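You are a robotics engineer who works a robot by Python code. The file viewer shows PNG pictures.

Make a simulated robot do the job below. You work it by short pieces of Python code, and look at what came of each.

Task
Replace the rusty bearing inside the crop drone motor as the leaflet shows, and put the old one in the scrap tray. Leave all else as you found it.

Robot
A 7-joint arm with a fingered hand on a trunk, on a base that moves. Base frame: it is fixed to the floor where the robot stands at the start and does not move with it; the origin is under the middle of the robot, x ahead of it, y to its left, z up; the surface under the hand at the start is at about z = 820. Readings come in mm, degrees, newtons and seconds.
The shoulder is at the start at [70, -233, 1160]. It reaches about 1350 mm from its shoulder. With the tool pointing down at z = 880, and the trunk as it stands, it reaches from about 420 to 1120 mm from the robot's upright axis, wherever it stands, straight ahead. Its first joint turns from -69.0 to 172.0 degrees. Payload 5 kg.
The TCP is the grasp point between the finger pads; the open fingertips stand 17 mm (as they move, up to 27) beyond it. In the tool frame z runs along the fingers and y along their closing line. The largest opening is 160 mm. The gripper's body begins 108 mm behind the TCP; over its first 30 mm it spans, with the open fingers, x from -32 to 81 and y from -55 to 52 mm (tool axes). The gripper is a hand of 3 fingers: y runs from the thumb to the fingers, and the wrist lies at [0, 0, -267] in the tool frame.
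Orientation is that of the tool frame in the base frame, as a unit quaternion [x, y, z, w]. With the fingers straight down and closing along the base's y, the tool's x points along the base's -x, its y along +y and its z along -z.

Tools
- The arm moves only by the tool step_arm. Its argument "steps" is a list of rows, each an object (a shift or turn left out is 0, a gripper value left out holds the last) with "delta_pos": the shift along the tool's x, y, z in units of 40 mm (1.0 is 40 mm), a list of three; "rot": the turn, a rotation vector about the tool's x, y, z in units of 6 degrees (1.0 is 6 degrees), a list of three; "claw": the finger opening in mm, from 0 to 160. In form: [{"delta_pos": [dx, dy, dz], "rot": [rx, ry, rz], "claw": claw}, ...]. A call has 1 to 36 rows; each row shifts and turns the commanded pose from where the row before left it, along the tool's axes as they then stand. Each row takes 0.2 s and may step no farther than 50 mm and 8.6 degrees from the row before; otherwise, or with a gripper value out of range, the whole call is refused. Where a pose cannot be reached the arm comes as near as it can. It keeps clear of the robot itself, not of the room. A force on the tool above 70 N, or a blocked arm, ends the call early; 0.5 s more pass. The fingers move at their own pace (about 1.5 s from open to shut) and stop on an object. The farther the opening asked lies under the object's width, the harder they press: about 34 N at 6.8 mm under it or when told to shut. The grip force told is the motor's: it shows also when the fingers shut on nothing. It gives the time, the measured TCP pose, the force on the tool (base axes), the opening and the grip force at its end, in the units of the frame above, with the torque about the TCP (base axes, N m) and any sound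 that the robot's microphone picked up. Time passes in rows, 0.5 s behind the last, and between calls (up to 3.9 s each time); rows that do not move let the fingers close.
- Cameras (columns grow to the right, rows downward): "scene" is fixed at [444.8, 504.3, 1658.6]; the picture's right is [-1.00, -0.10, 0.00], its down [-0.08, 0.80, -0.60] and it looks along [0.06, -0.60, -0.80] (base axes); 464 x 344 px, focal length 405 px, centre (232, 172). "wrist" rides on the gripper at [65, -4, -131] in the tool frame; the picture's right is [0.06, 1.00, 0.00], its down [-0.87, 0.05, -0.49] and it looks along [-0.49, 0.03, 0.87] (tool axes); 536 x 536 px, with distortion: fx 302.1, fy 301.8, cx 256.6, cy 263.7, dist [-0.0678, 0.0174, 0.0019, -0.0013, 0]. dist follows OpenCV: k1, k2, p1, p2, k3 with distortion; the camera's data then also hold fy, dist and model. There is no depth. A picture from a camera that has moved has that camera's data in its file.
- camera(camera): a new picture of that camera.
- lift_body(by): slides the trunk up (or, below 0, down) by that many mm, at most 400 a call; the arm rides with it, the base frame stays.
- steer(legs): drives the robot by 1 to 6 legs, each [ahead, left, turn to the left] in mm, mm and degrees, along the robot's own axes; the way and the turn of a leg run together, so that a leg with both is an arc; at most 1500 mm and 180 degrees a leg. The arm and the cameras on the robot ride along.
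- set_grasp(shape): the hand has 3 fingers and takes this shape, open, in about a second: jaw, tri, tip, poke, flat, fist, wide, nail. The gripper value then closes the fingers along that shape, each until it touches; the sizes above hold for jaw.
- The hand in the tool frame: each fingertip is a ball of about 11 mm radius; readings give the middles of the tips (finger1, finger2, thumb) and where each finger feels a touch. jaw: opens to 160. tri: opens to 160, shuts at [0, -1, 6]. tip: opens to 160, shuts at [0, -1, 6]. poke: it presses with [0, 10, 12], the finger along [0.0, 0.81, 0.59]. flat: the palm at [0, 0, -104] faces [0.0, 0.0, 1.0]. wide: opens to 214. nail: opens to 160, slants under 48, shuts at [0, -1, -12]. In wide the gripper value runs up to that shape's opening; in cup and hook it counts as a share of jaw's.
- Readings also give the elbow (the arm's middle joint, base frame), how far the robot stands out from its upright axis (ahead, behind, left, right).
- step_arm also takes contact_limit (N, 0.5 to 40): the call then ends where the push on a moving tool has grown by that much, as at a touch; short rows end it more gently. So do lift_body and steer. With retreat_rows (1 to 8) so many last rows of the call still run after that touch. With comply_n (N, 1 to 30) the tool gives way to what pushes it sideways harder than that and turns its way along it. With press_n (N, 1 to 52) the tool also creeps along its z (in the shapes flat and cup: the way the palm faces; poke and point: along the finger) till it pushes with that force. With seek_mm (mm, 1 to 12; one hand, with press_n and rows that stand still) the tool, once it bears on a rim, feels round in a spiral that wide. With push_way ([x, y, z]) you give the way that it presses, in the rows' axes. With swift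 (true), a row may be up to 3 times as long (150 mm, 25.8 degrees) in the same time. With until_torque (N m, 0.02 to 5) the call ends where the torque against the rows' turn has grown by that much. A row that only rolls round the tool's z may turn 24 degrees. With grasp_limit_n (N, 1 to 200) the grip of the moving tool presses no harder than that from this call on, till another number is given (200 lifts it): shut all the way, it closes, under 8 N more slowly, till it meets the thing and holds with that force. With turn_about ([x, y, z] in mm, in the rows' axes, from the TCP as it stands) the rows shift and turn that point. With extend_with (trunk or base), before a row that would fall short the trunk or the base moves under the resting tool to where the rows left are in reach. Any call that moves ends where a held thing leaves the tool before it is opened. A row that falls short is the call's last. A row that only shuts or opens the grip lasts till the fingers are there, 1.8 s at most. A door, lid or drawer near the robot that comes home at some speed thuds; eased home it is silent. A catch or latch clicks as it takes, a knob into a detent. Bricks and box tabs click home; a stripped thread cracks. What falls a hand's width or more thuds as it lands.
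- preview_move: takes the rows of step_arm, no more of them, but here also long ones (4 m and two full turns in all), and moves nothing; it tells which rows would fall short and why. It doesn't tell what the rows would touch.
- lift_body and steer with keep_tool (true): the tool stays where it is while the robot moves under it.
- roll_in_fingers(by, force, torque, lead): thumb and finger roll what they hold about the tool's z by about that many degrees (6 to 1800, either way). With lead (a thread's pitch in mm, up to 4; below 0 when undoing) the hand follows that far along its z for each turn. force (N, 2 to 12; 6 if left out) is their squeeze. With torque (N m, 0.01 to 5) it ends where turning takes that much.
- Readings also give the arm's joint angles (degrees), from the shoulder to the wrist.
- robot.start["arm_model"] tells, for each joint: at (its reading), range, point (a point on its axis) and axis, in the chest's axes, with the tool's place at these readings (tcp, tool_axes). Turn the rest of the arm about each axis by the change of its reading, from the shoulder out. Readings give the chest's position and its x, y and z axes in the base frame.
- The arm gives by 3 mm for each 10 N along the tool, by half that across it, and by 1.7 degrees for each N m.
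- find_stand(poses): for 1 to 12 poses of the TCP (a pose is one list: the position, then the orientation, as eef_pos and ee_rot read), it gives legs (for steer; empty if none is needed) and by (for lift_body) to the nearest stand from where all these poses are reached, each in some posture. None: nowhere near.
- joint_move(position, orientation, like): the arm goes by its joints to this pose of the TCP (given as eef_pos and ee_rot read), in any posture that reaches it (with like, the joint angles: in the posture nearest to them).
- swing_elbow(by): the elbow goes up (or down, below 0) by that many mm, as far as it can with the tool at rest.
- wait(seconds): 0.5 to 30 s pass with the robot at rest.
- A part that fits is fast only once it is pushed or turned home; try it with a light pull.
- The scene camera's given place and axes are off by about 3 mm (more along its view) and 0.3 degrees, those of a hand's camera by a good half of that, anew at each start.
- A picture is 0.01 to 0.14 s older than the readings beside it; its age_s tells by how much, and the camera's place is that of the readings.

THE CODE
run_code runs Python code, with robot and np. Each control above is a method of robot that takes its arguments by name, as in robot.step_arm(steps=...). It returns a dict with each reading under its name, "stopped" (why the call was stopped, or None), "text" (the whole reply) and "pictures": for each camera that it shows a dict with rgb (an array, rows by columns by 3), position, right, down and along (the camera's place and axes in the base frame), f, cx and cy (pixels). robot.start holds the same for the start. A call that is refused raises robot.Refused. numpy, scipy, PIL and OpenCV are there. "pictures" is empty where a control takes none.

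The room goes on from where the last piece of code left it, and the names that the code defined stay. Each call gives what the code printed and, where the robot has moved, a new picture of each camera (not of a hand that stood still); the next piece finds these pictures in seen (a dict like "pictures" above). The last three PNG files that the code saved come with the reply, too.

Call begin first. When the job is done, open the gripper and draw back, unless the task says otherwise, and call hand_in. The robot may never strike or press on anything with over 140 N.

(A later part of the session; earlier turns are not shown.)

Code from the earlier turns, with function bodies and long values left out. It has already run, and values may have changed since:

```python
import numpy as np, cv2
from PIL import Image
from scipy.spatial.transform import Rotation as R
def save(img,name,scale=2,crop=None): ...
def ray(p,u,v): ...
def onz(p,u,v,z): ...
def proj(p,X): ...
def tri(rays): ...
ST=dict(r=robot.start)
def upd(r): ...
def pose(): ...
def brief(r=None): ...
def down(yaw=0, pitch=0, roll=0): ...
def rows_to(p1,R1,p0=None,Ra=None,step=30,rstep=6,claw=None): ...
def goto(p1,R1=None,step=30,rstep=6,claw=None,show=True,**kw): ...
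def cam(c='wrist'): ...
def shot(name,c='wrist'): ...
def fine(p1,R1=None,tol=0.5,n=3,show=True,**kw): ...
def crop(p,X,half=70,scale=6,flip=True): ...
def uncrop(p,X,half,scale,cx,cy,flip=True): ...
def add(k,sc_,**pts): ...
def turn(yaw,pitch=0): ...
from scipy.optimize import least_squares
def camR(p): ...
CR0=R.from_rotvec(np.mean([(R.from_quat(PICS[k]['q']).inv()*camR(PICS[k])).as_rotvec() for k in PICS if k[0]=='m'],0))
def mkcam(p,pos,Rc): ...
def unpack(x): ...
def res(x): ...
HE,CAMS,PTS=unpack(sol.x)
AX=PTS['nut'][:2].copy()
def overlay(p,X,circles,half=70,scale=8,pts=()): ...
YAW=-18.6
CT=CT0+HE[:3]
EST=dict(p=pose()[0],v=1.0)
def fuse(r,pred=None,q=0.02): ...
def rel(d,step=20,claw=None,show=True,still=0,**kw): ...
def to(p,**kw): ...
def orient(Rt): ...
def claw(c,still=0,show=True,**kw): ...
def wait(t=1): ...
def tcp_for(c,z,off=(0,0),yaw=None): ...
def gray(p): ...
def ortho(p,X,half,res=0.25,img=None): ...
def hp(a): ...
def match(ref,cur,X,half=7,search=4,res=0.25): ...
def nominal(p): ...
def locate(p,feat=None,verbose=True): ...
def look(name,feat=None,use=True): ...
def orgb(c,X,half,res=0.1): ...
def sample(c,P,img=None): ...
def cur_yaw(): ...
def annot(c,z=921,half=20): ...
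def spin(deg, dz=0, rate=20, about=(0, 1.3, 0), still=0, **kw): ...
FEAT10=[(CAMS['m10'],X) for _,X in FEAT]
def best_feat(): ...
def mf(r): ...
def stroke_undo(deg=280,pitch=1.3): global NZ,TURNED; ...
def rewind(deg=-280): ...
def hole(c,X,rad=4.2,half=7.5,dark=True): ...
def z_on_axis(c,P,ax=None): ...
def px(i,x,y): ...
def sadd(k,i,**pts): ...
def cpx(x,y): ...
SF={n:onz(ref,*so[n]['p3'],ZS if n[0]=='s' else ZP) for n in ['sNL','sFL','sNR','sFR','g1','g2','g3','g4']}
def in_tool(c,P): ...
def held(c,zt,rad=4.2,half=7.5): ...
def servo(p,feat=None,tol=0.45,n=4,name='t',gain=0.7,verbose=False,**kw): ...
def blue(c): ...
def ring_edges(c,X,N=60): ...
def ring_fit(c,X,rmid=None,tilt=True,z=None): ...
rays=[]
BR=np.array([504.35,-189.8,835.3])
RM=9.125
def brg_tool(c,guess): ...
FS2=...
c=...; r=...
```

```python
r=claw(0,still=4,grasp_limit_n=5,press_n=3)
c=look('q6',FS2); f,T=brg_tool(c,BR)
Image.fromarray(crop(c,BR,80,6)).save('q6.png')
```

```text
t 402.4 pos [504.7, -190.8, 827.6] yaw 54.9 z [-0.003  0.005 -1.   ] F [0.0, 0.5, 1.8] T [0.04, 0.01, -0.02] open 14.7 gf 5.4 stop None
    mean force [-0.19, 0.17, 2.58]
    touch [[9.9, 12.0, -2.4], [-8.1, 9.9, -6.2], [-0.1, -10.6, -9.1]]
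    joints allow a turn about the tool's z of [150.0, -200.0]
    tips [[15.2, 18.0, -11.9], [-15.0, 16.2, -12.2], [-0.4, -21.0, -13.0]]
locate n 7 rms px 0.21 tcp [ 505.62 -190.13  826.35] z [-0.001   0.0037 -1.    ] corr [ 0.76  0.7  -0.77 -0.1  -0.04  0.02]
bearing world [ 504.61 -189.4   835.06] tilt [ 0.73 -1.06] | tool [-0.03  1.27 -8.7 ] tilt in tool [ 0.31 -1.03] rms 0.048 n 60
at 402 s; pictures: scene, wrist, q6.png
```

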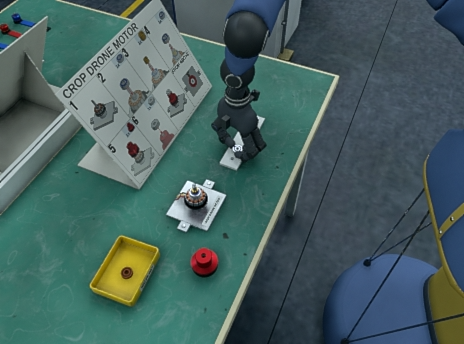

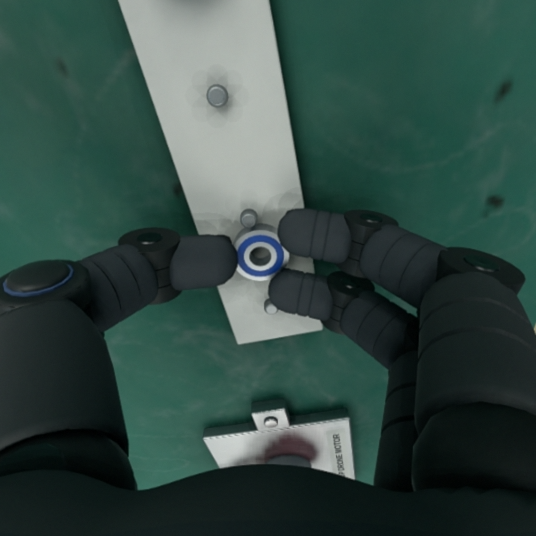

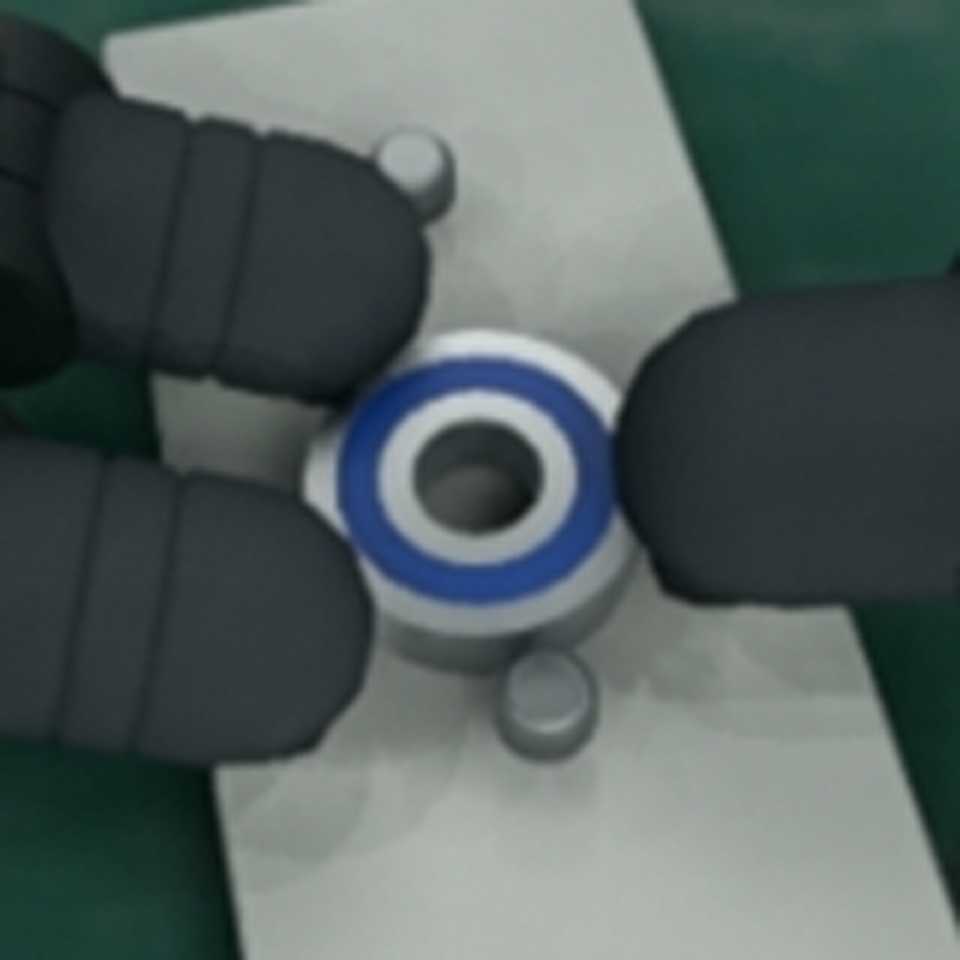

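```python
r=rel([0,0,8],step=4,still=1)
c=look('q7',FS2); f,T=brg_tool(c,c['tcp']+c['Rt'].apply([0,1.3,-8.5]))
Image.fromarray(crop(c,f['c'],80,6)).save('q7.png')
```

```text
t 403.1 pos [505.4, -190.8, 834.2] yaw 54.9 z [-0.001  0.006 -1.   ] F [0.0, -0.2, -0.4] T [0.02, -0.02, -0.01] open 13.8 gf 5.1 stop None
    touch [[9.1, 10.2, -3.6], [-7.2, 9.5, -4.0], [0.6, -11.3, -9.1]]
    joints allow a turn about the tool's z of [150.0, -200.0]
    est [ 505.6  -190.2   834.33]
locate n 6 rms px 1.87 tcp [ 505.49 -190.39  833.65] z [ 6.0e-04  5.1e-03 -1.0e+00] corr [ 0.19  0.42 -0.24  0.01 -0.09  0.06]
bearing world [ 504.48 -189.79  841.67] tilt [-0.85 -3.09] | tool [ 0.05  1.2  -8.01] tilt in tool [ 2.75 -0.95] rms 0.047 n 60
at 403 s; pictures: scene, wrist, q7.png
```

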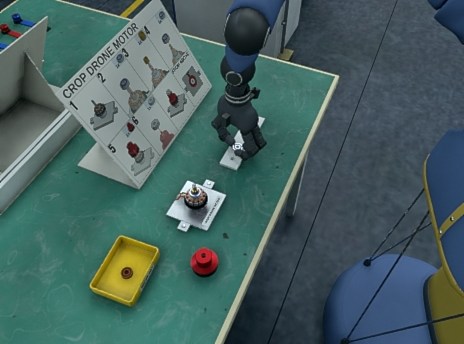

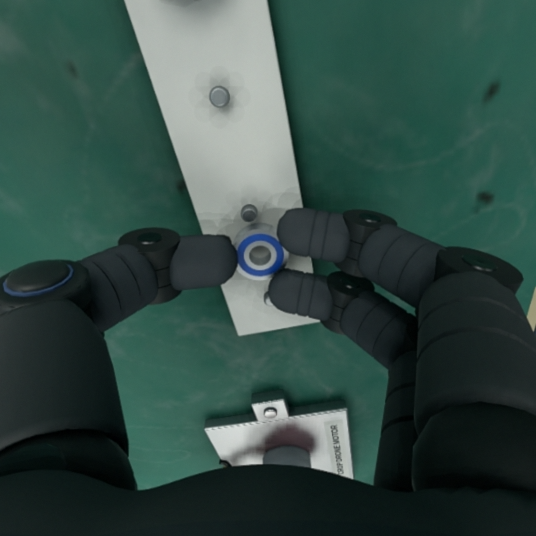

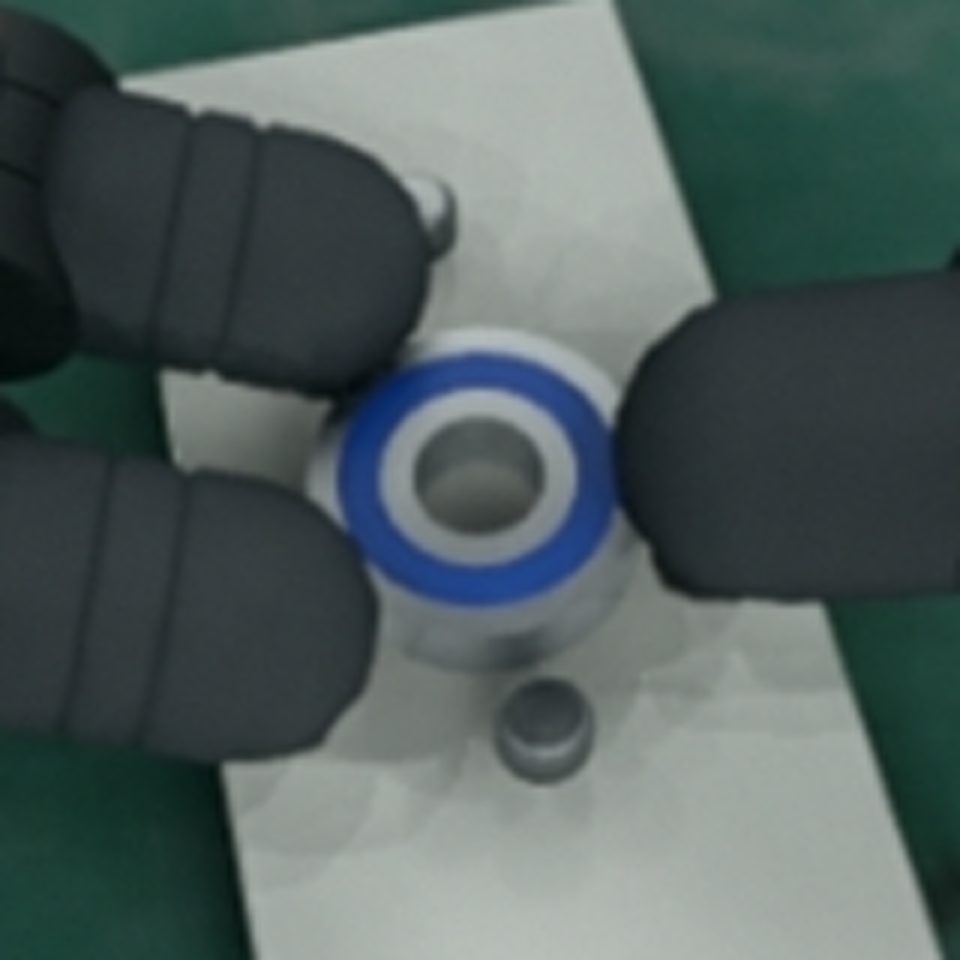

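```python
def ring_fit2(c,X,rin=None):
    E,X=ring_edges(c,X,90); o=c['position']; D=E[:,0]-o
    def f(x):
        n=np.array([x[3],x[4],1.]); n/=np.linalg.norm(n); C_=x[:3]
        Q=o+D*(((C_-o)@n)/(D@n))[...,None]; r_=np.linalg.norm(Q-C_,axis=-1)
        return np.concatenate([r_-x[5],[(x[5]-rin)*100 if rin else (x[2]-X[2])*100]])
    so_=least_squares(f,[*X,0,0,7.4],loss='soft_l1',f_scale=0.05); x=so_.x
    return dict(c=x[:3],tilt=np.degrees(x[3:5]),r=x[5],rms=np.sqrt(np.mean(so_.fun[:len(E)]**2)),n=len(E))
for k in ['q1','q2','q3','q4','q5','q6']: print(k,{a:np.round(b,3) for a,b in ring_fit2(CAMS[k],BR+[0,0,0.2]).items()})
for i in range(3):
    upd(robot.wait(seconds=2))
    c=look('q8',FS2); f,T=brg_tool(c,c['tcp']+c['Rt'].apply([0,1.3,-8.2])); print({a:np.round(b,3) for a,b in ring_fit2(c,f['c']).items()}, ST['r']['opening'],ST['r'].get('touch'))
```

```text
q1 {'c': array([ 504.264, -189.847,  835.5  ]), 'tilt': array([ 0.869, -0.321]), 'r': np.float64(7.385), 'rms': np.float64(0.019), 'n': np.int64(90)}
q2 {'c': array([ 504.282, -189.742,  835.5  ]), 'tilt': array([0.207, 0.148]), 'r': np.float64(7.397), 'rms': np.float64(0.017), 'n': np.int64(90)}
q3 {'c': array([ 504.286, -189.694,  835.5  ]), 'tilt': array([0.701, 0.941]), 'r': np.float64(7.536), 'rms': np.float64(0.023), 'n': np.int64(90)}
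q4 {'c': array([ 504.293, -189.653,  835.5  ]), 'tilt': array([-0.112,  0.166]), 'r': np.float64(7.535), 'rms': np.float64(0.033), 'n': np.int64(90)}
q5 {'c': array([ 504.302, -189.665,  835.5  ]), 'tilt': array([ 0.117, -0.358]), 'r': np.float64(7.537), 'rms': np.float64(0.028), 'n': np.int64(90)}
q6 {'c': array([ 504.512, -189.59 ,  835.5  ]), 'tilt': array([ 0.649, -0.365]), 'r': np.float64(7.554), 'rms': np.float64(0.032), 'n': np.int64(89)}
locate n 6 rms px 1.93 tcp [ 505.4  -190.32  833.84] z [-4.0e-04  4.7e-03 -1.0e+00] corr [ 0.08  0.25 -0.29 -0.01 -0.09  0.06]
bearing world [ 504.38 -189.72  841.88] tilt [-0.76 -2.99] | tool [ 0.07  1.2  -8.04] tilt in tool [ 2.67 -0.93] rms 0.050 n 60
{'c': array([ 504.399, -189.703,  841.882]), 'tilt': array([-1.214, -2.104]), 'r': np.float64(7.524), 'rms': np.float64(0.025), 'n': np.int64(90)} 13.8 [[8.7, 10.2, -3.7], [-7.4, 10.4, -3.8], [0.3, -12.1, -9.0]]
locate n 6 rms px 2.06 tcp [ 505.42 -190.3   833.82] z [-5.0e-04  4.8e-03 -1.0e+00] corr [ 0.12  0.26 -0.31 -0.01 -0.08  0.07]
bearing world [ 504.61 -189.72  842.16] tilt [ 0.71 -1.74] | tool [-0.04  1.03 -8.34] tilt in tool [ 0.81 -1.39] rms 0.065 n 60
{'c': array([ 504.618, -189.688,  842.164]), 'tilt': array([ 0.525, -0.76 ]), 'r': np.float64(7.569), 'rms': np.float64(0.03), 'n': np.int64(90)} 14.4 [[9.0, 10.4, -3.0], [-7.7, 10.8, -4.8], [0.3, -12.2, -8.2]]
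locate n 6 rms px 2.05 tcp [ 505.41 -190.31  833.82] z [-4.0e-04  4.8e-03 -1.0e+00] corr [ 0.09  0.26 -0.32 -0.01 -0.09  0.06]
bearing world [ 504.59 -189.71  842.15] tilt [ 0.56 -1.69] | tool [-0.04  1.04 -8.34] tilt in tool [ 0.85 -1.26] rms 0.066 n 60
{'c': array([ 504.606, -189.686,  842.154]), 'tilt': array([ 0.405, -0.707]), 'r': np.float64(7.569), 'rms': np.float64(0.026), 'n': np.int64(90)} 14.4 [[8.3, 10.6, -2.8], [-7.9, 9.9, -6.1], [1.0, -11.3, -9.0]]
at 409 s; pictures: scene, wrist
```

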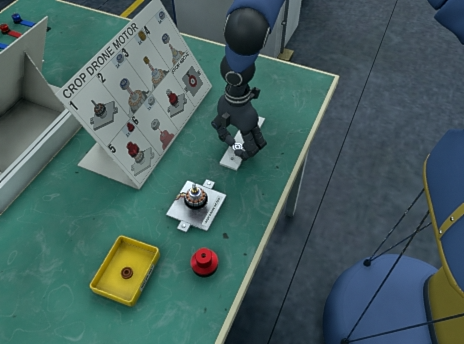

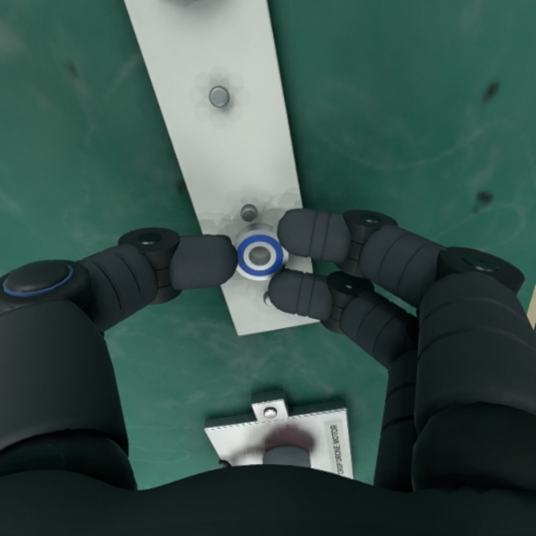

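```python
r=rel([0,0,110],step=8,still=1)
orient(down(YAW))
def bt(name='t',feat=None):
    c=look(name,feat); f,T=brg_tool(c,c['tcp']+c['Rt'].apply([0,1.1,-8.3])); return c,f,T
to(tcp_for(AX,950,(0,1.1)),step=12,still=1); orient(down(YAW))
c,f,T=bt('i0')
c=servo(tcp_for(AX,950,T[:2]),name='i1'); f,T=brg_tool(c,c['tcp']+c['Rt'].apply([0,1.1,-8.3]))
c=servo(tcp_for(AX,918,T[:2]),name='i2',step=8,contact_limit=2); f,T=brg_tool(c,c['tcp']+c['Rt'].apply([0,1.1,-8.3]))
Image.fromarray(np.hstack([overlay(CAMS[k],[*AX,915],[(*AX,913.3,3)],50,8) for k in ['i1','i2']])).save('i.png')
```

```text
t 412.3 pos [504.2, -192.8, 945.7] yaw 54.9 z [-0.001  0.006 -1.   ] F [-0.5, 0.2, -0.5] T [0.02, 0.0, -0.01] open 14.4 gf 4.9 stop None
    touch [[8.3, 10.4, -3.4], [-8.2, 9.8, -5.1], [0.2, -11.5, -9.0]]
    joints allow a turn about the tool's z of [150.0, -200.0]
    est [ 505.   -191.15  944.45]
t 418.5 pos [590.5, -9.8, 949.4] yaw -18.6 z [-0.003 -0.004 -1.   ] F [0.8, 0.7, -0.6] T [0.0, -0.02, -0.01] open 14.4 gf 4.7 stop None
    touch [[9.2, 10.3, -3.1], [-9.3, 9.1, -5.2], [-1.1, -12.5, -9.4]]
    joints allow a turn about the tool's z of [70.0, -280.0]
    est [589.39 -10.1  949.63]
locate n 13 rms px 0.75 tcp [589.3  -8.4 948.4] z [-9.0e-04 -2.2e-03 -1.0e+00] corr [ 0.18  0.09 -0.22 -0.02 -0.05 -0.02]
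bearing world [589.87  -7.56 956.05] tilt [-1.66 -0.58] | tool [-0.27  0.95 -7.64] tilt in tool [ 1.4  -1.22] rms 0.038 n 56
servo tcp [587.37 -10.16 949.69] err [-0.04 -0.2   0.31] n 12 z [-0.0031 -0.0013 -1.    ] F [ 0.2 -0.3  0.1] None
bearing world [587.88  -9.31 957.46] tilt [-1.38 -0.57] | tool [-0.2   0.95 -7.78] tilt in tool [ 1.27 -1.11] rms 0.037 n 56
servo tcp [587.59 -10.43 918.02] err [-0.19  0.04 -0.02] n 12 z [-4.0e-04 -3.9e-03 -1.0e+00] F [0.  1.  0.5] None
bearing world [588.73  -9.65 924.79] tilt [-1.52  0.18] | tool [-0.83  1.07 -6.77] tilt in tool [ 1.45 -0.54] rms 0.099 n 58
at 424 s; pictures: scene, wrist, i.png
```

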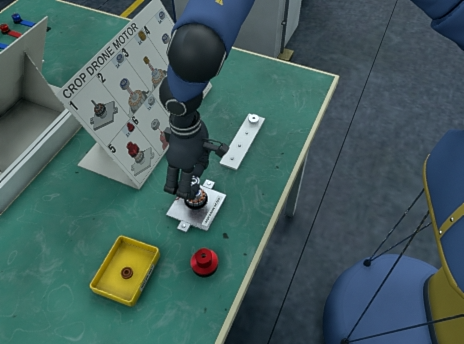

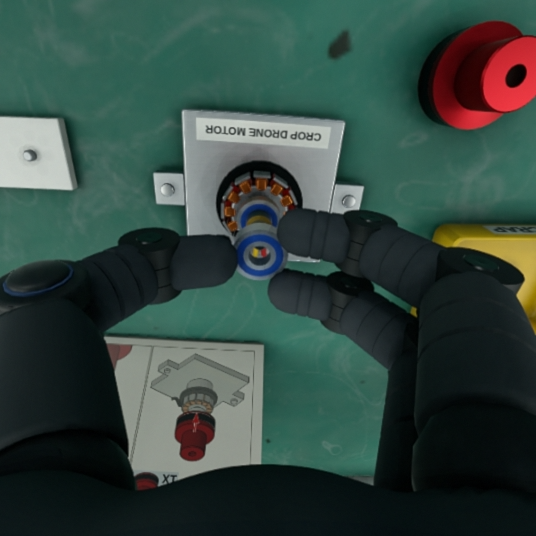

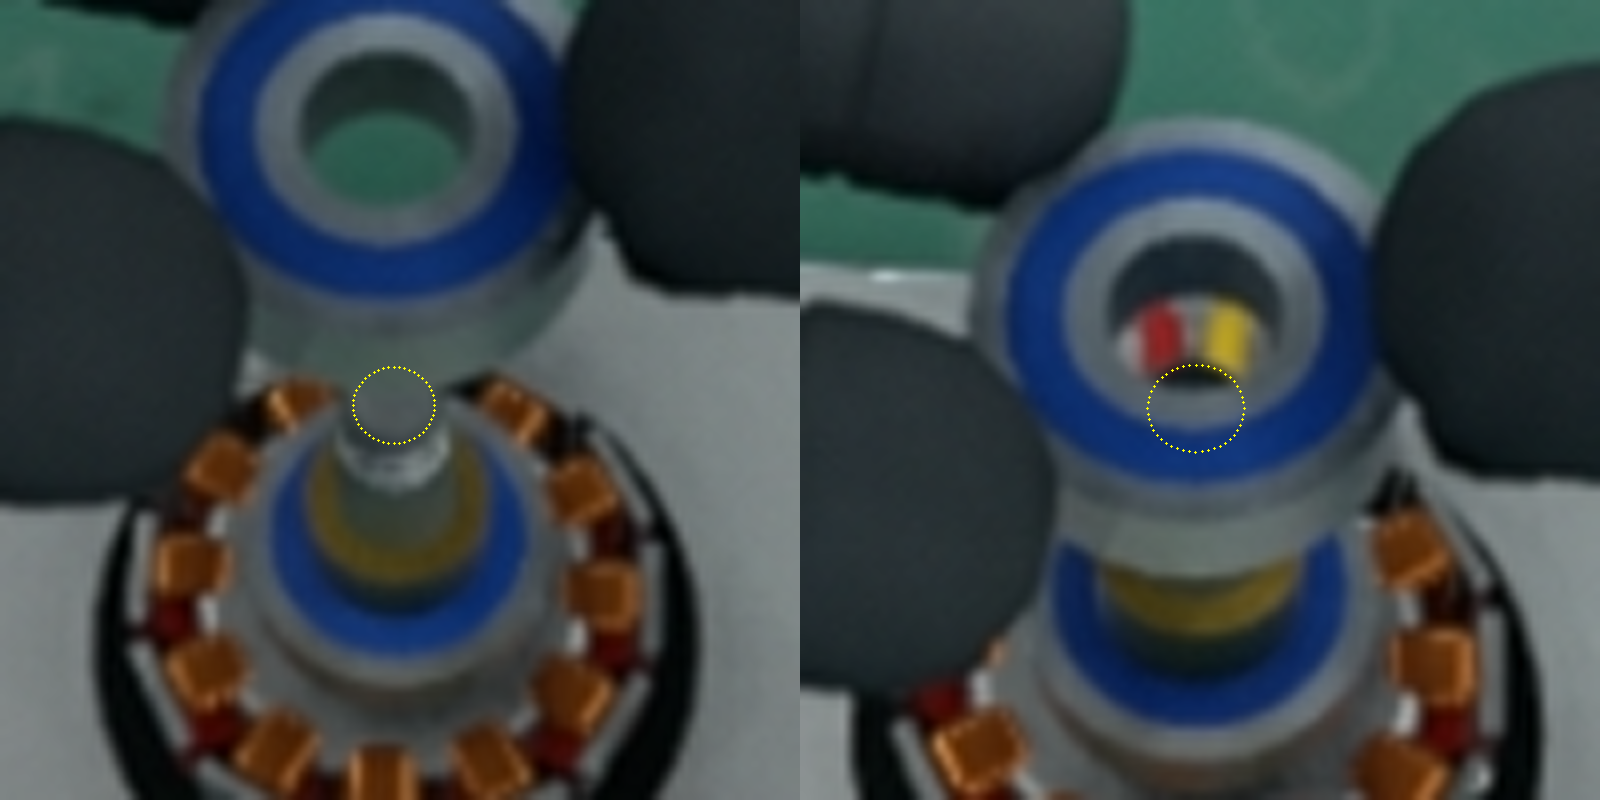

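```python
BT=np.array([0.0,1.0,-8.3])
r=to(tcp_for(AX,908,BT[:2]),step=1,still=1,contact_limit=2)
c,f,T=bt('i3'); print('bore minus axis',(c['tcp']+c['Rt'].apply(BT))[:2]-AX)
Image.fromarray(overlay(c,[*AX,915],[(*AX,913.3,3)],50,8)).save('i3.png')
```

```text
t 427.1 pos [587.3, -12.7, 909.8] yaw -18.5 z [ 0.  0. -1.] F [0.3, -0.3, -0.4] T [0.0, 0.04, 0.03] open 14.3 gf 4.7 stop None
    touch [[9.5, 9.6, -3.1], [-9.0, 9.1, -5.8], [0.2, -12.4, -8.4]]
    joints allow a turn about the tool's z of [70.0, -280.0]
    est [587.54 -10.73 908.2 ]
locate n 11 rms px 0.08 tcp [587.75 -11.61 908.43] z [-0.0015 -0.0013 -1.    ] corr [ 0.29  0.19 -0.7  -0.03 -0.02  0.05]
bearing world [588.44 -10.79 915.9 ] tilt [-2.   -0.39] | tool [-0.39  0.99 -7.47] tilt in tool [ 1.83 -1.11] rms 0.069 n 60
bore minus axis [ 0.18765601 -1.11276823]
at 427 s; pictures: scene, wrist, i3.png
```

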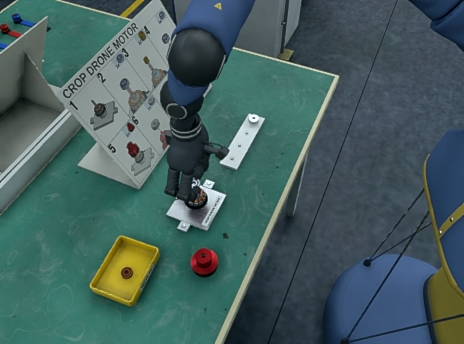

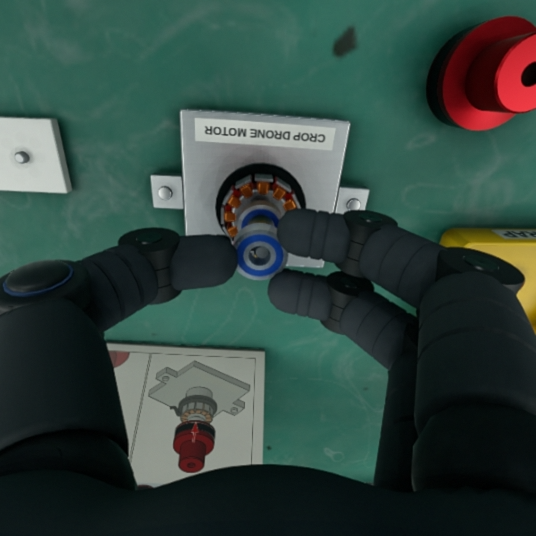

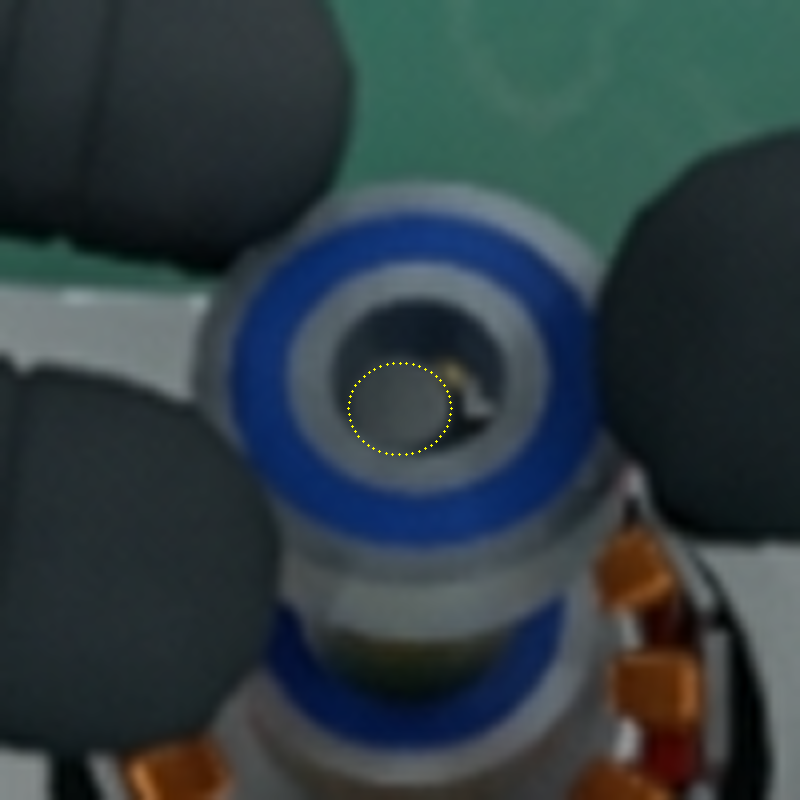

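```python
def descend(Toff,z_end,dz=2,limit=2.5,gain=0.6,feat=None,ax=None,name='t',maxn=40):
    ax=AX if ax is None else ax
    for i in range(maxn):
        c=locate(shot(name),feat,verbose=False); CAMS[name]=c
        if c['n']>=3: EST.update(p=c['tcp'].copy(),v=0.04)
        e=ax-(c['tcp']+c['Rt'].apply(Toff))[:2]; z=c['tcp'][2]
        print('z %.2f'%z,'err',e.round(2),'n',c['n'],'F',mf(ST['r']),'open',ST['r']['opening'],(ST['r']['stopped'] or '')[:30])
        if z<=z_end+0.4 or (i>0 and ST['r']['stopped']): break
        d=-min(dz,z-z_end) if np.linalg.norm(e)<0.6 else -0.2
        rel([*(gain*e),d],step=1,still=2,show=False,contact_limit=limit)
    return c
c=descend(BT,899,dz=1.5,name='i4'); f,T=brg_tool(c,c['tcp']+c['Rt'].apply(BT))
Image.fromarray(overlay(c,[*AX,905],[(*AX,913.3,3)],50,8)).save('i4.png')
```

```text
z 908.43 err [-0.19  1.11] n 11 F [ 0.3 -0.3 -0.4] open 14.3 
z 907.81 err [-0.91 -0.09] n 12 F [ 0.02 -0.11 -0.06] open 14.3 
z 907.44 err [0.1  0.14] n 12 F [ 0.25  0.02 -0.57] open 14.3 
z 906.65 err [0.27 0.3 ] n 12 F [ 0.13 -0.41  0.1 ] open 14.3 
z 904.70 err [0.09 0.22] n 11 F [0.76 0.54 1.18] open 14.2 
z 902.97 err [-0.27  0.06] n 11 F [0.66 0.28 0.42] open 14.2 
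z 900.92 err [-0.15  0.01] n 12 F [0.35 0.27 0.06] open 14.2 
z 899.54 err [-0.13  0.  ] n 12 F [ 0.22 -0.17 -0.34] open 14.2 
z 899.26 err [-0.13  0.01] n 12 F [0.31 0.16 0.29] open 14.2 
bearing world [588.22  -9.67 907.06] tilt [-2.31 -0.75] | tool [-0.22  0.95 -7.81] tilt in tool [ 1.94 -1.61] rms 0.081 n 60
at 434 s; pictures: scene, wrist, i4.png
```

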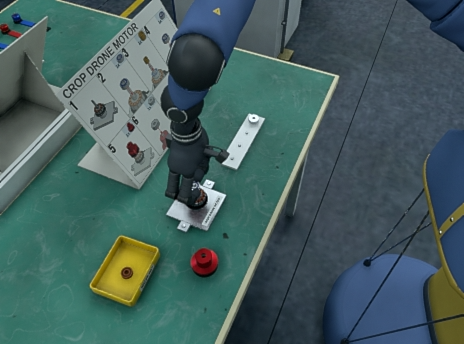

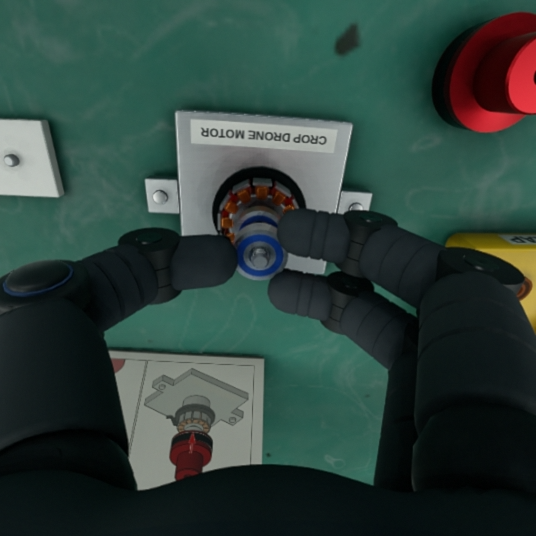

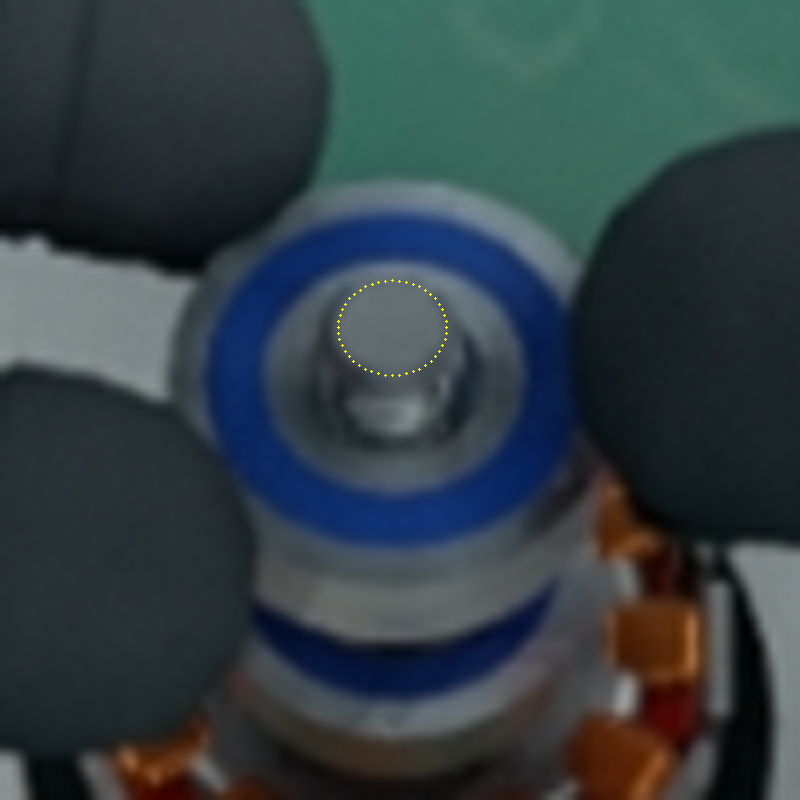

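```python
c=descend(BT,891.5,dz=1.5,name='i5',limit=3,maxn=9); f,T=brg_tool(c,c['tcp']+c['Rt'].apply(BT))
r=wait(0.5)
Image.fromarray(overlay(c,[*AX,905],[(*AX,901.3,13)],50,8)).save('i5.png')
```

```text
z 899.26 err [-0.14  0.01] n 12 F [0.31 0.16 0.29] open 14.2 
z 897.59 err [-0.18  0.05] n 12 F [0.52 0.27 0.43] open 14.2 
z 896.35 err [-0.16  0.16] n 12 F [ 0.63  0.31 -0.06] open 14.2 
z 896.50 err [-0.02  0.18] n 12 F [ 1.2  0.5 -0.6] open 14.2 stopped in row 2: the force on
bearing world [588.27  -9.82 904.25] tilt [-3.   -0.77] | tool [-0.37  1.02 -7.75] tilt in tool [ 2.64 -1.77] rms 0.094 n 56
t 437.9 pos [588.3, -12.3, 896.6] yaw -18.5 z [ 0.  0. -1.] F [1.3, 0.6, -0.6] T [-0.01, -0.01, 0.0] open 14.2 gf 5.2 stop None
    mean force [1.24, 0.11, -0.64]
    touch [[9.4, 9.9, -3.0], [-8.6, 9.6, -3.8], [1.2, -11.5, -9.0]]
at 438 s; pictures: scene, wrist, i5.png
```

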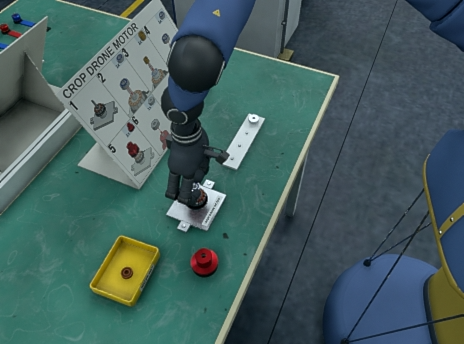

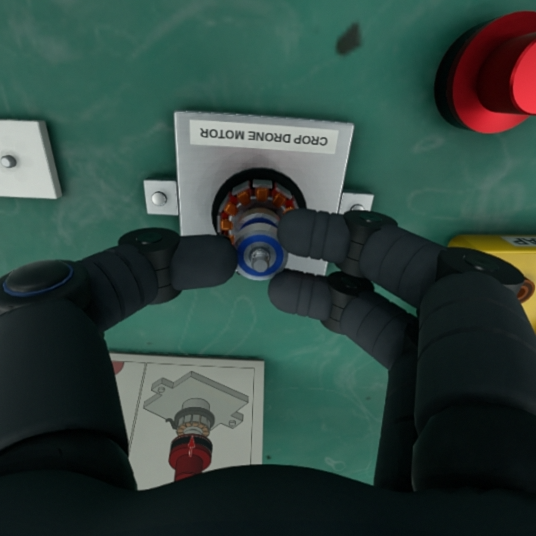

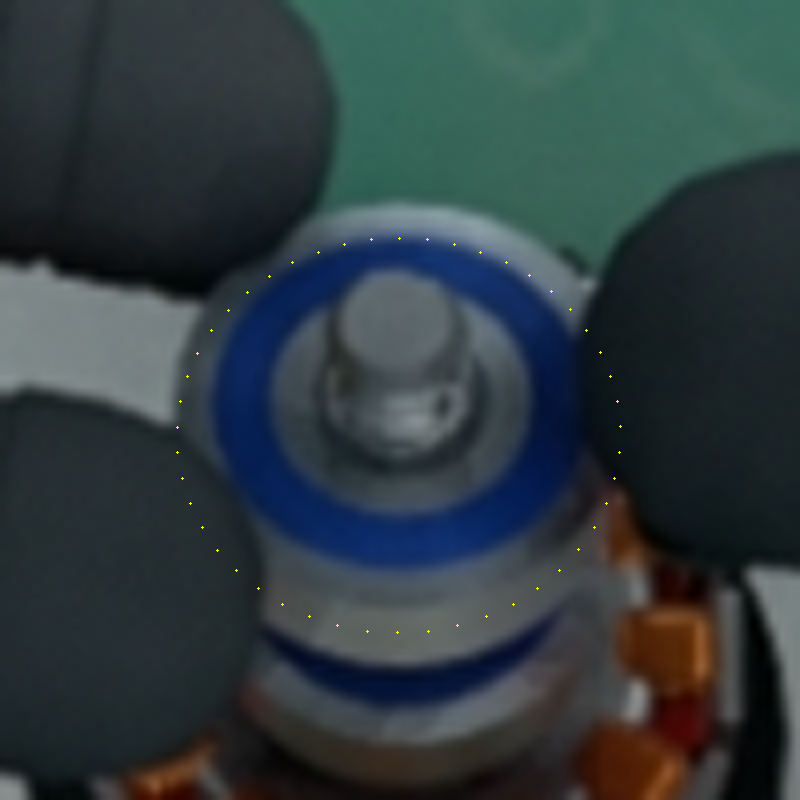

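```python
for i in range(6):
    F=mf(ST['r'])
    r=rel([0.12*F[0],0.12*F[1],-0.9],step=1,still=3,show=False)
    c=locate(shot('i6'),verbose=False); CAMS['i6']=c; f=ring_fit(c,c['tcp']+c['Rt'].apply(BT),rmid=RM)
    print(c['tcp'].round(2),'F',mf(r),'open',r['opening'],'ring z on axis %.2f'%z_on_axis(c,f['c'])[0],f['tilt'].round(1))
    if mf(r)[2]>3: break
EST.update(p=c['tcp'].copy(),v=0.04)
Image.fromarray(overlay(c,[*AX,905],[(*AX,901.3,13)],50,8)).save('i6.png')
```

```text
[587.29 -10.47 895.65] F [3.41 0.07 0.94] open 14.3 ring z on axis 903.91 [-2.  -0.7]
[587.59 -10.55 894.42] F [1.39 0.49 0.36] open 14.2 ring z on axis 903.12 [-3.  -0.6]
[587.65 -10.55 894.12] F [ 0.91  0.07 -0.07] open 14.2 ring z on axis 902.84 [-3.2 -0.8]
[587.56 -10.55 892.84] F [0.69 0.1  0.13] open 14.2 ring z on axis 901.25 [-2.4 -1.2]
[587.59 -10.46 892.44] F [ 0.91 -0.08  2.31] open 14.6 ring z on axis 901.16 [-2.8 -0.7]
[588.18 -10.26 892.33] F [-0.93  0.    3.22] open 14.8 ring z on axis 902.05 [-2.7 -0.6]
at 443 s; pictures: scene, wrist, i6.png
```

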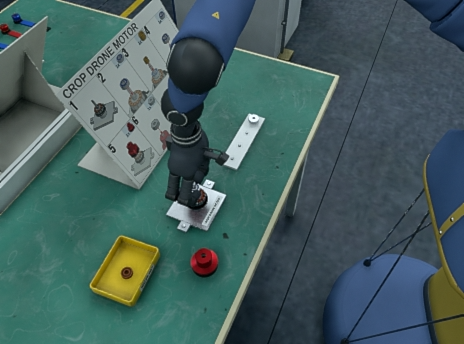

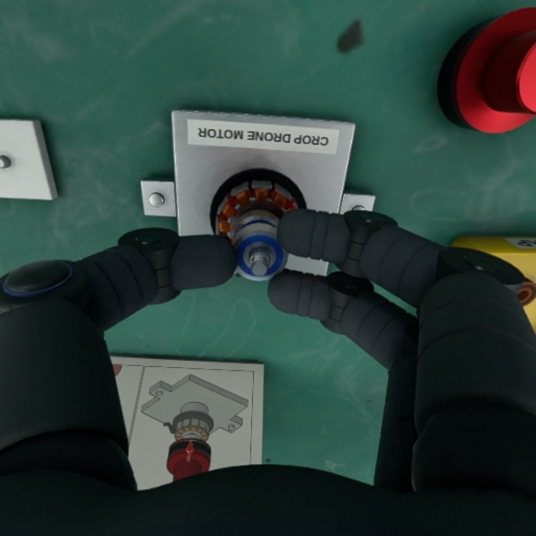

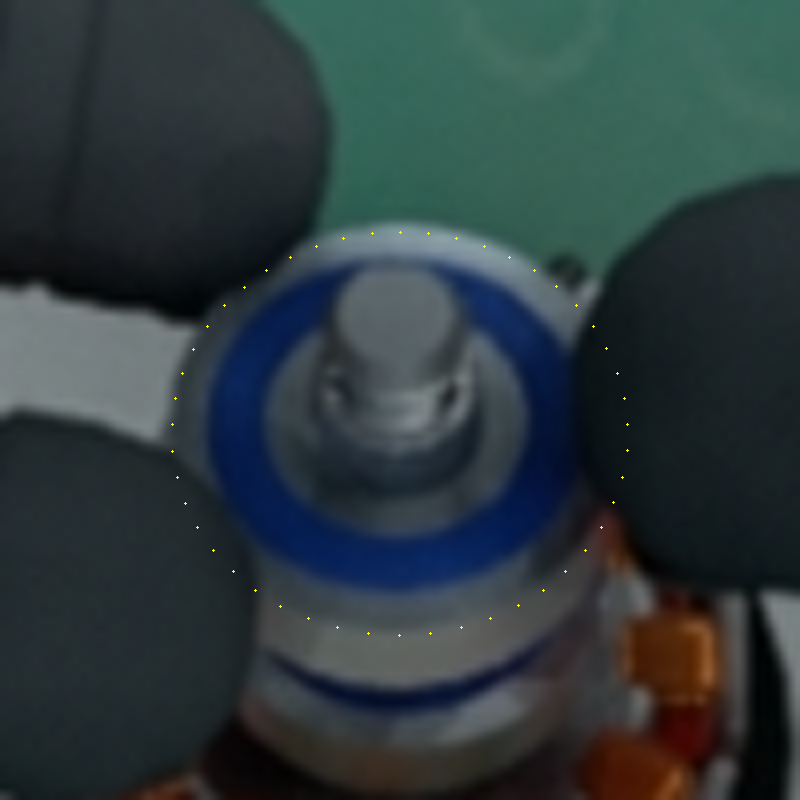

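```python
r=rel([0,0,0.6],still=1,show=False)
claw(36,still=2)
r=rel([0,0,50],step=5,still=1,contact_limit=4)
upd(robot.set_grasp(shape='tip')); claw(100,show=False)
to([588,-10,945],still=1,show=False); c=look('j1')
r=goto([565,0,945],down(YAW,20),show=False)
r=goto([560,0,925],down(YAW,50)); upd(robot.wait(seconds=0.5))
c=look('j2',FEAT10,use=False)
cs=[(*AX,913.3,3),(*AX,901.3,13),(*AX,893.3,13),(*AX,883.3,13),(*AX,875.3,13)]
Image.fromarray(np.hstack([overlay(CAMS[k],[*AX,893],cs,45,9) for k in ['k2','j2']])).save('j.png')
```

```text
t 445.6 pos [589.9, -11.1, 891.7] yaw -18.5 z [ 0.  0. -1.] F [0.3, 0.4, -0.3] T [0.01, 0.0, -0.01] open 36.0 gf 0.1 stop None
    mean force [-0.37, 0.01, 0.92]
    joints allow a turn about the tool's z of [70.0, -280.0]
    tips [[16.3, 28.3, -12.1], [-15.2, 27.6, -12.5], [-0.7, -31.6, -12.6]]
t 448.2 pos [587.1, -10.3, 941.7] yaw -18.5 z [ 0.  0. -1.] F [0.3, -0.4, -0.7] T [-0.02, 0.02, 0.01] open 36.0 gf 0.1 stop None
    joints allow a turn about the tool's z of [70.0, -280.0]
    est [587.92 -10.29 942.67]
locate n 14 rms px 0.08 tcp [587.6  -10.47 943.75] z [-0.0013 -0.0023 -1.    ] corr [ 0.18 -0.05 -0.31  0.01 -0.04  0.08]
t 454.2 pos [558.9, 1.3, 925.9] yaw -18.4 z [ 0.727 -0.238 -0.644] F [-0.4, 0.1, 0.6] T [-0.01, 0.03, 0.01] open 100.1 gf 0.1 stop None
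    joints allow a turn about the tool's z of [20.0, -230.0]
locate n 13 rms px 0.09 tcp [558.94   1.58 924.25] z [ 0.7281 -0.2394 -0.6423] corr [-0.47 -0.81 -1.08 -0.05  0.07  0.2 ]
at 455 s; pictures: scene, wrist, j.png
```

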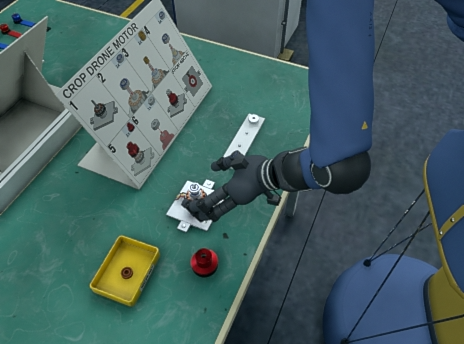

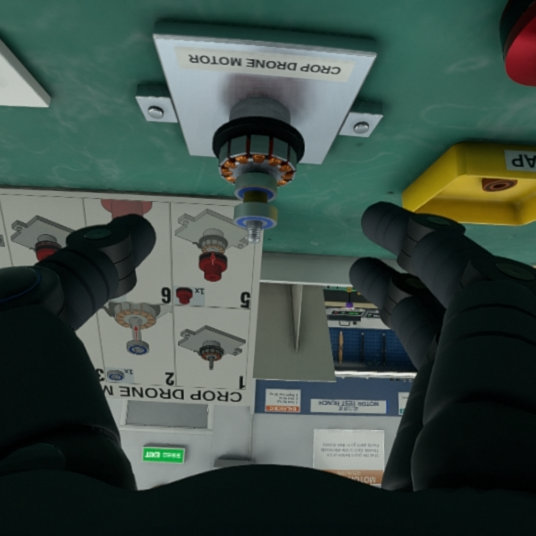

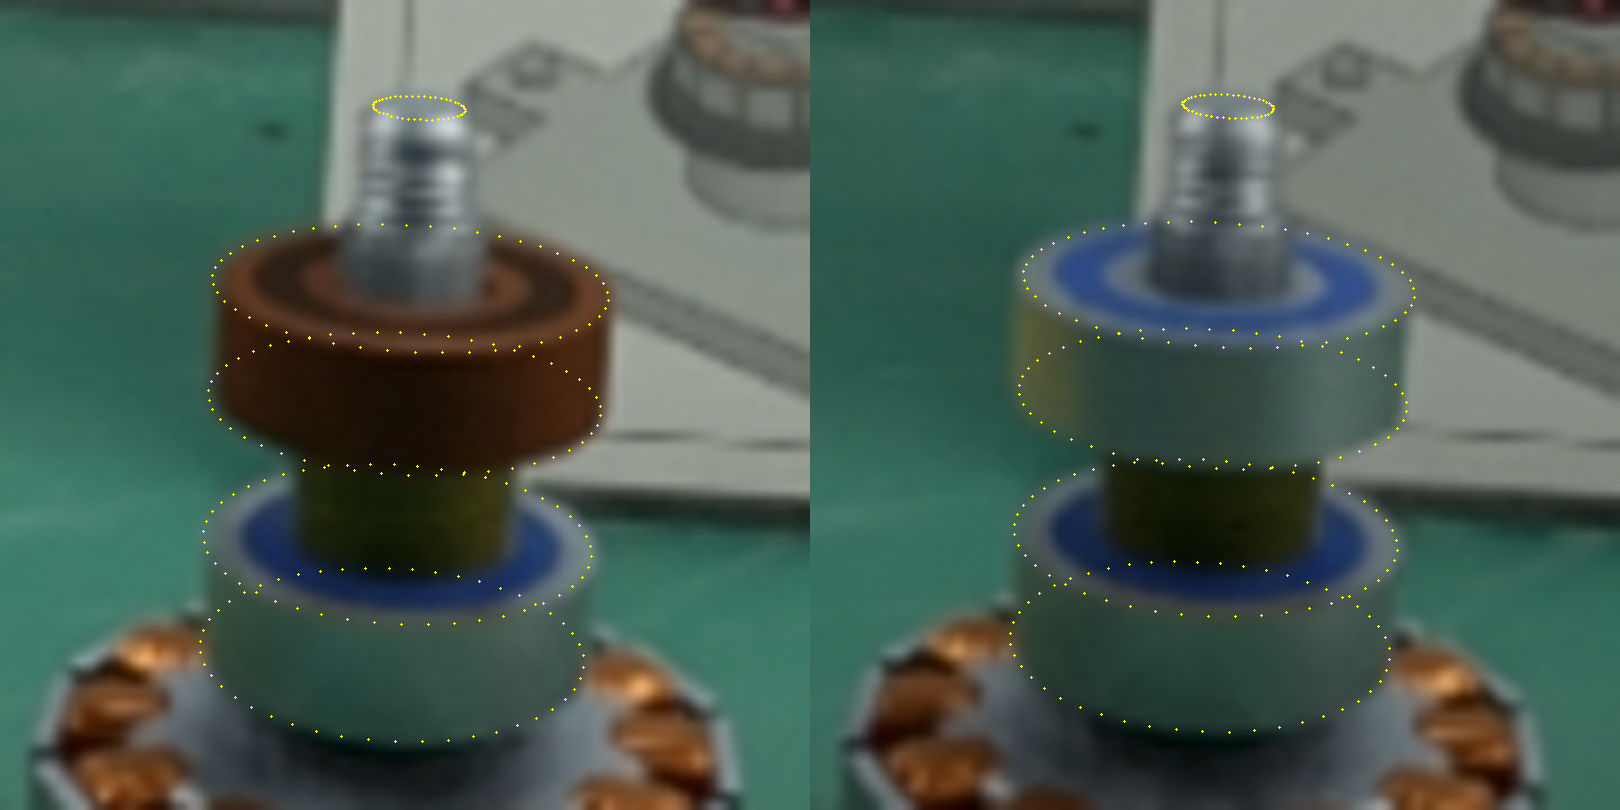

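```python
r=goto([570,-3,960],down(YAW,20),show=False)
r=goto([580,20,965],down(YAW,0),show=False); fuse(r)
to([547,141,950],step=25,claw=58,still=1); orient(down(YAW))
to([547,141,900],step=15,still=1)
def red(c): 
    im=c['rgb'].astype(np.float32); return im[...,0]-im[...,1]
def circ(c,X,img,r0,r1,sign,N=72,keep=0.5):
    X=np.array(X,float)
    for it in range(3):
        t=np.linspace(0,2*np.pi,N,endpoint=False); rr=np.arange(r0,r1,0.05)
        P=X+np.stack([np.outer(np.cos(t),rr),np.outer(np.sin(t),rr),np.zeros((N,len(rr)))],-1)
        G=np.gradient(sample(c,P,img),axis=1)*sign; j=G.argmax(1); g=G.max(1)
        ok=(g>keep*np.median(g))&(j>0)&(j<len(rr)-1); m=P[np.arange(N),j][ok,:2]
        so_=least_squares(lambda x:np.linalg.norm(m-x[:2],axis=1)-x[2],[*X[:2],(r0+r1)/2],loss='cauchy',f_scale=0.1); X=np.array([*so_.x[:2],X[2]])
    return X,so_.x[2],np.median(abs(so_.fun))
p=shot('e0'); c=nominal(p); c['Rt']=camR(c)*(R.from_rotvec(np.radians(HE[3:]))*CR0).inv(); c['tcp']=c['position']-c['Rt'].apply(CT); CAMS['e0']=c
BP,rr,e=circ(c,[547.2,142.6,870.5],red(c),2.5,8.5,1); print(BP,rr,e,in_tool(c,BP))
for k in ['b7_2','b8','b9']:
    cc=CAMS[k]; P,rr,e=circ(cc,cc['tcp']+cc['Rt'].apply([0,2.7,-3.8]),red(cc),3,8,1); print(k,in_tool(cc,P),rr,e)
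Image.fromarray(overlay(c,BP,[(*BP,5.3),(*BP,17.5),(*BP[:2],841,29)],70,6)).save('e.png')
```

```text
t 459.0 pos [547.5, 140.3, 947.7] yaw -18.8 z [ 0.001 -0.004 -1.   ] F [0.1, 0.3, 0.2] T [-0.05, -0.01, -0.01] open 57.3 gf 0.1 stop None
    joints allow a turn about the tool's z of [60.0, -300.0]
    est [547.3  140.58 948.6 ]
t 460.8 pos [548.4, 141.1, 900.7] yaw -18.8 z [ 0.002 -0.002 -1.   ] F [-0.3, 1.1, -0.6] T [-0.01, -0.01, -0.01] open 57.3 gf 0.0 stop None
    joints allow a turn about the tool's z of [60.0, -300.0]
    est [547.5  141.04 900.25]
[547.34444649 140.43390202 870.5       ] 5.192696491933951 0.0487385417156716 [ 0.04784762 -1.22372536 30.45377942]
b7_2 [-0.17802182  2.81949518 -3.79909598] 5.649645491867059 0.05374078496518919
b8 [-0.10560349  2.82736869 -3.79921597] 5.510274793110279 0.037894575974365186
b9 [-0.53872658  2.22238347 -3.80568924] 5.3634977232227525 0.09006496496579564
at 461 s; pictures: scene, wrist, e.png
```

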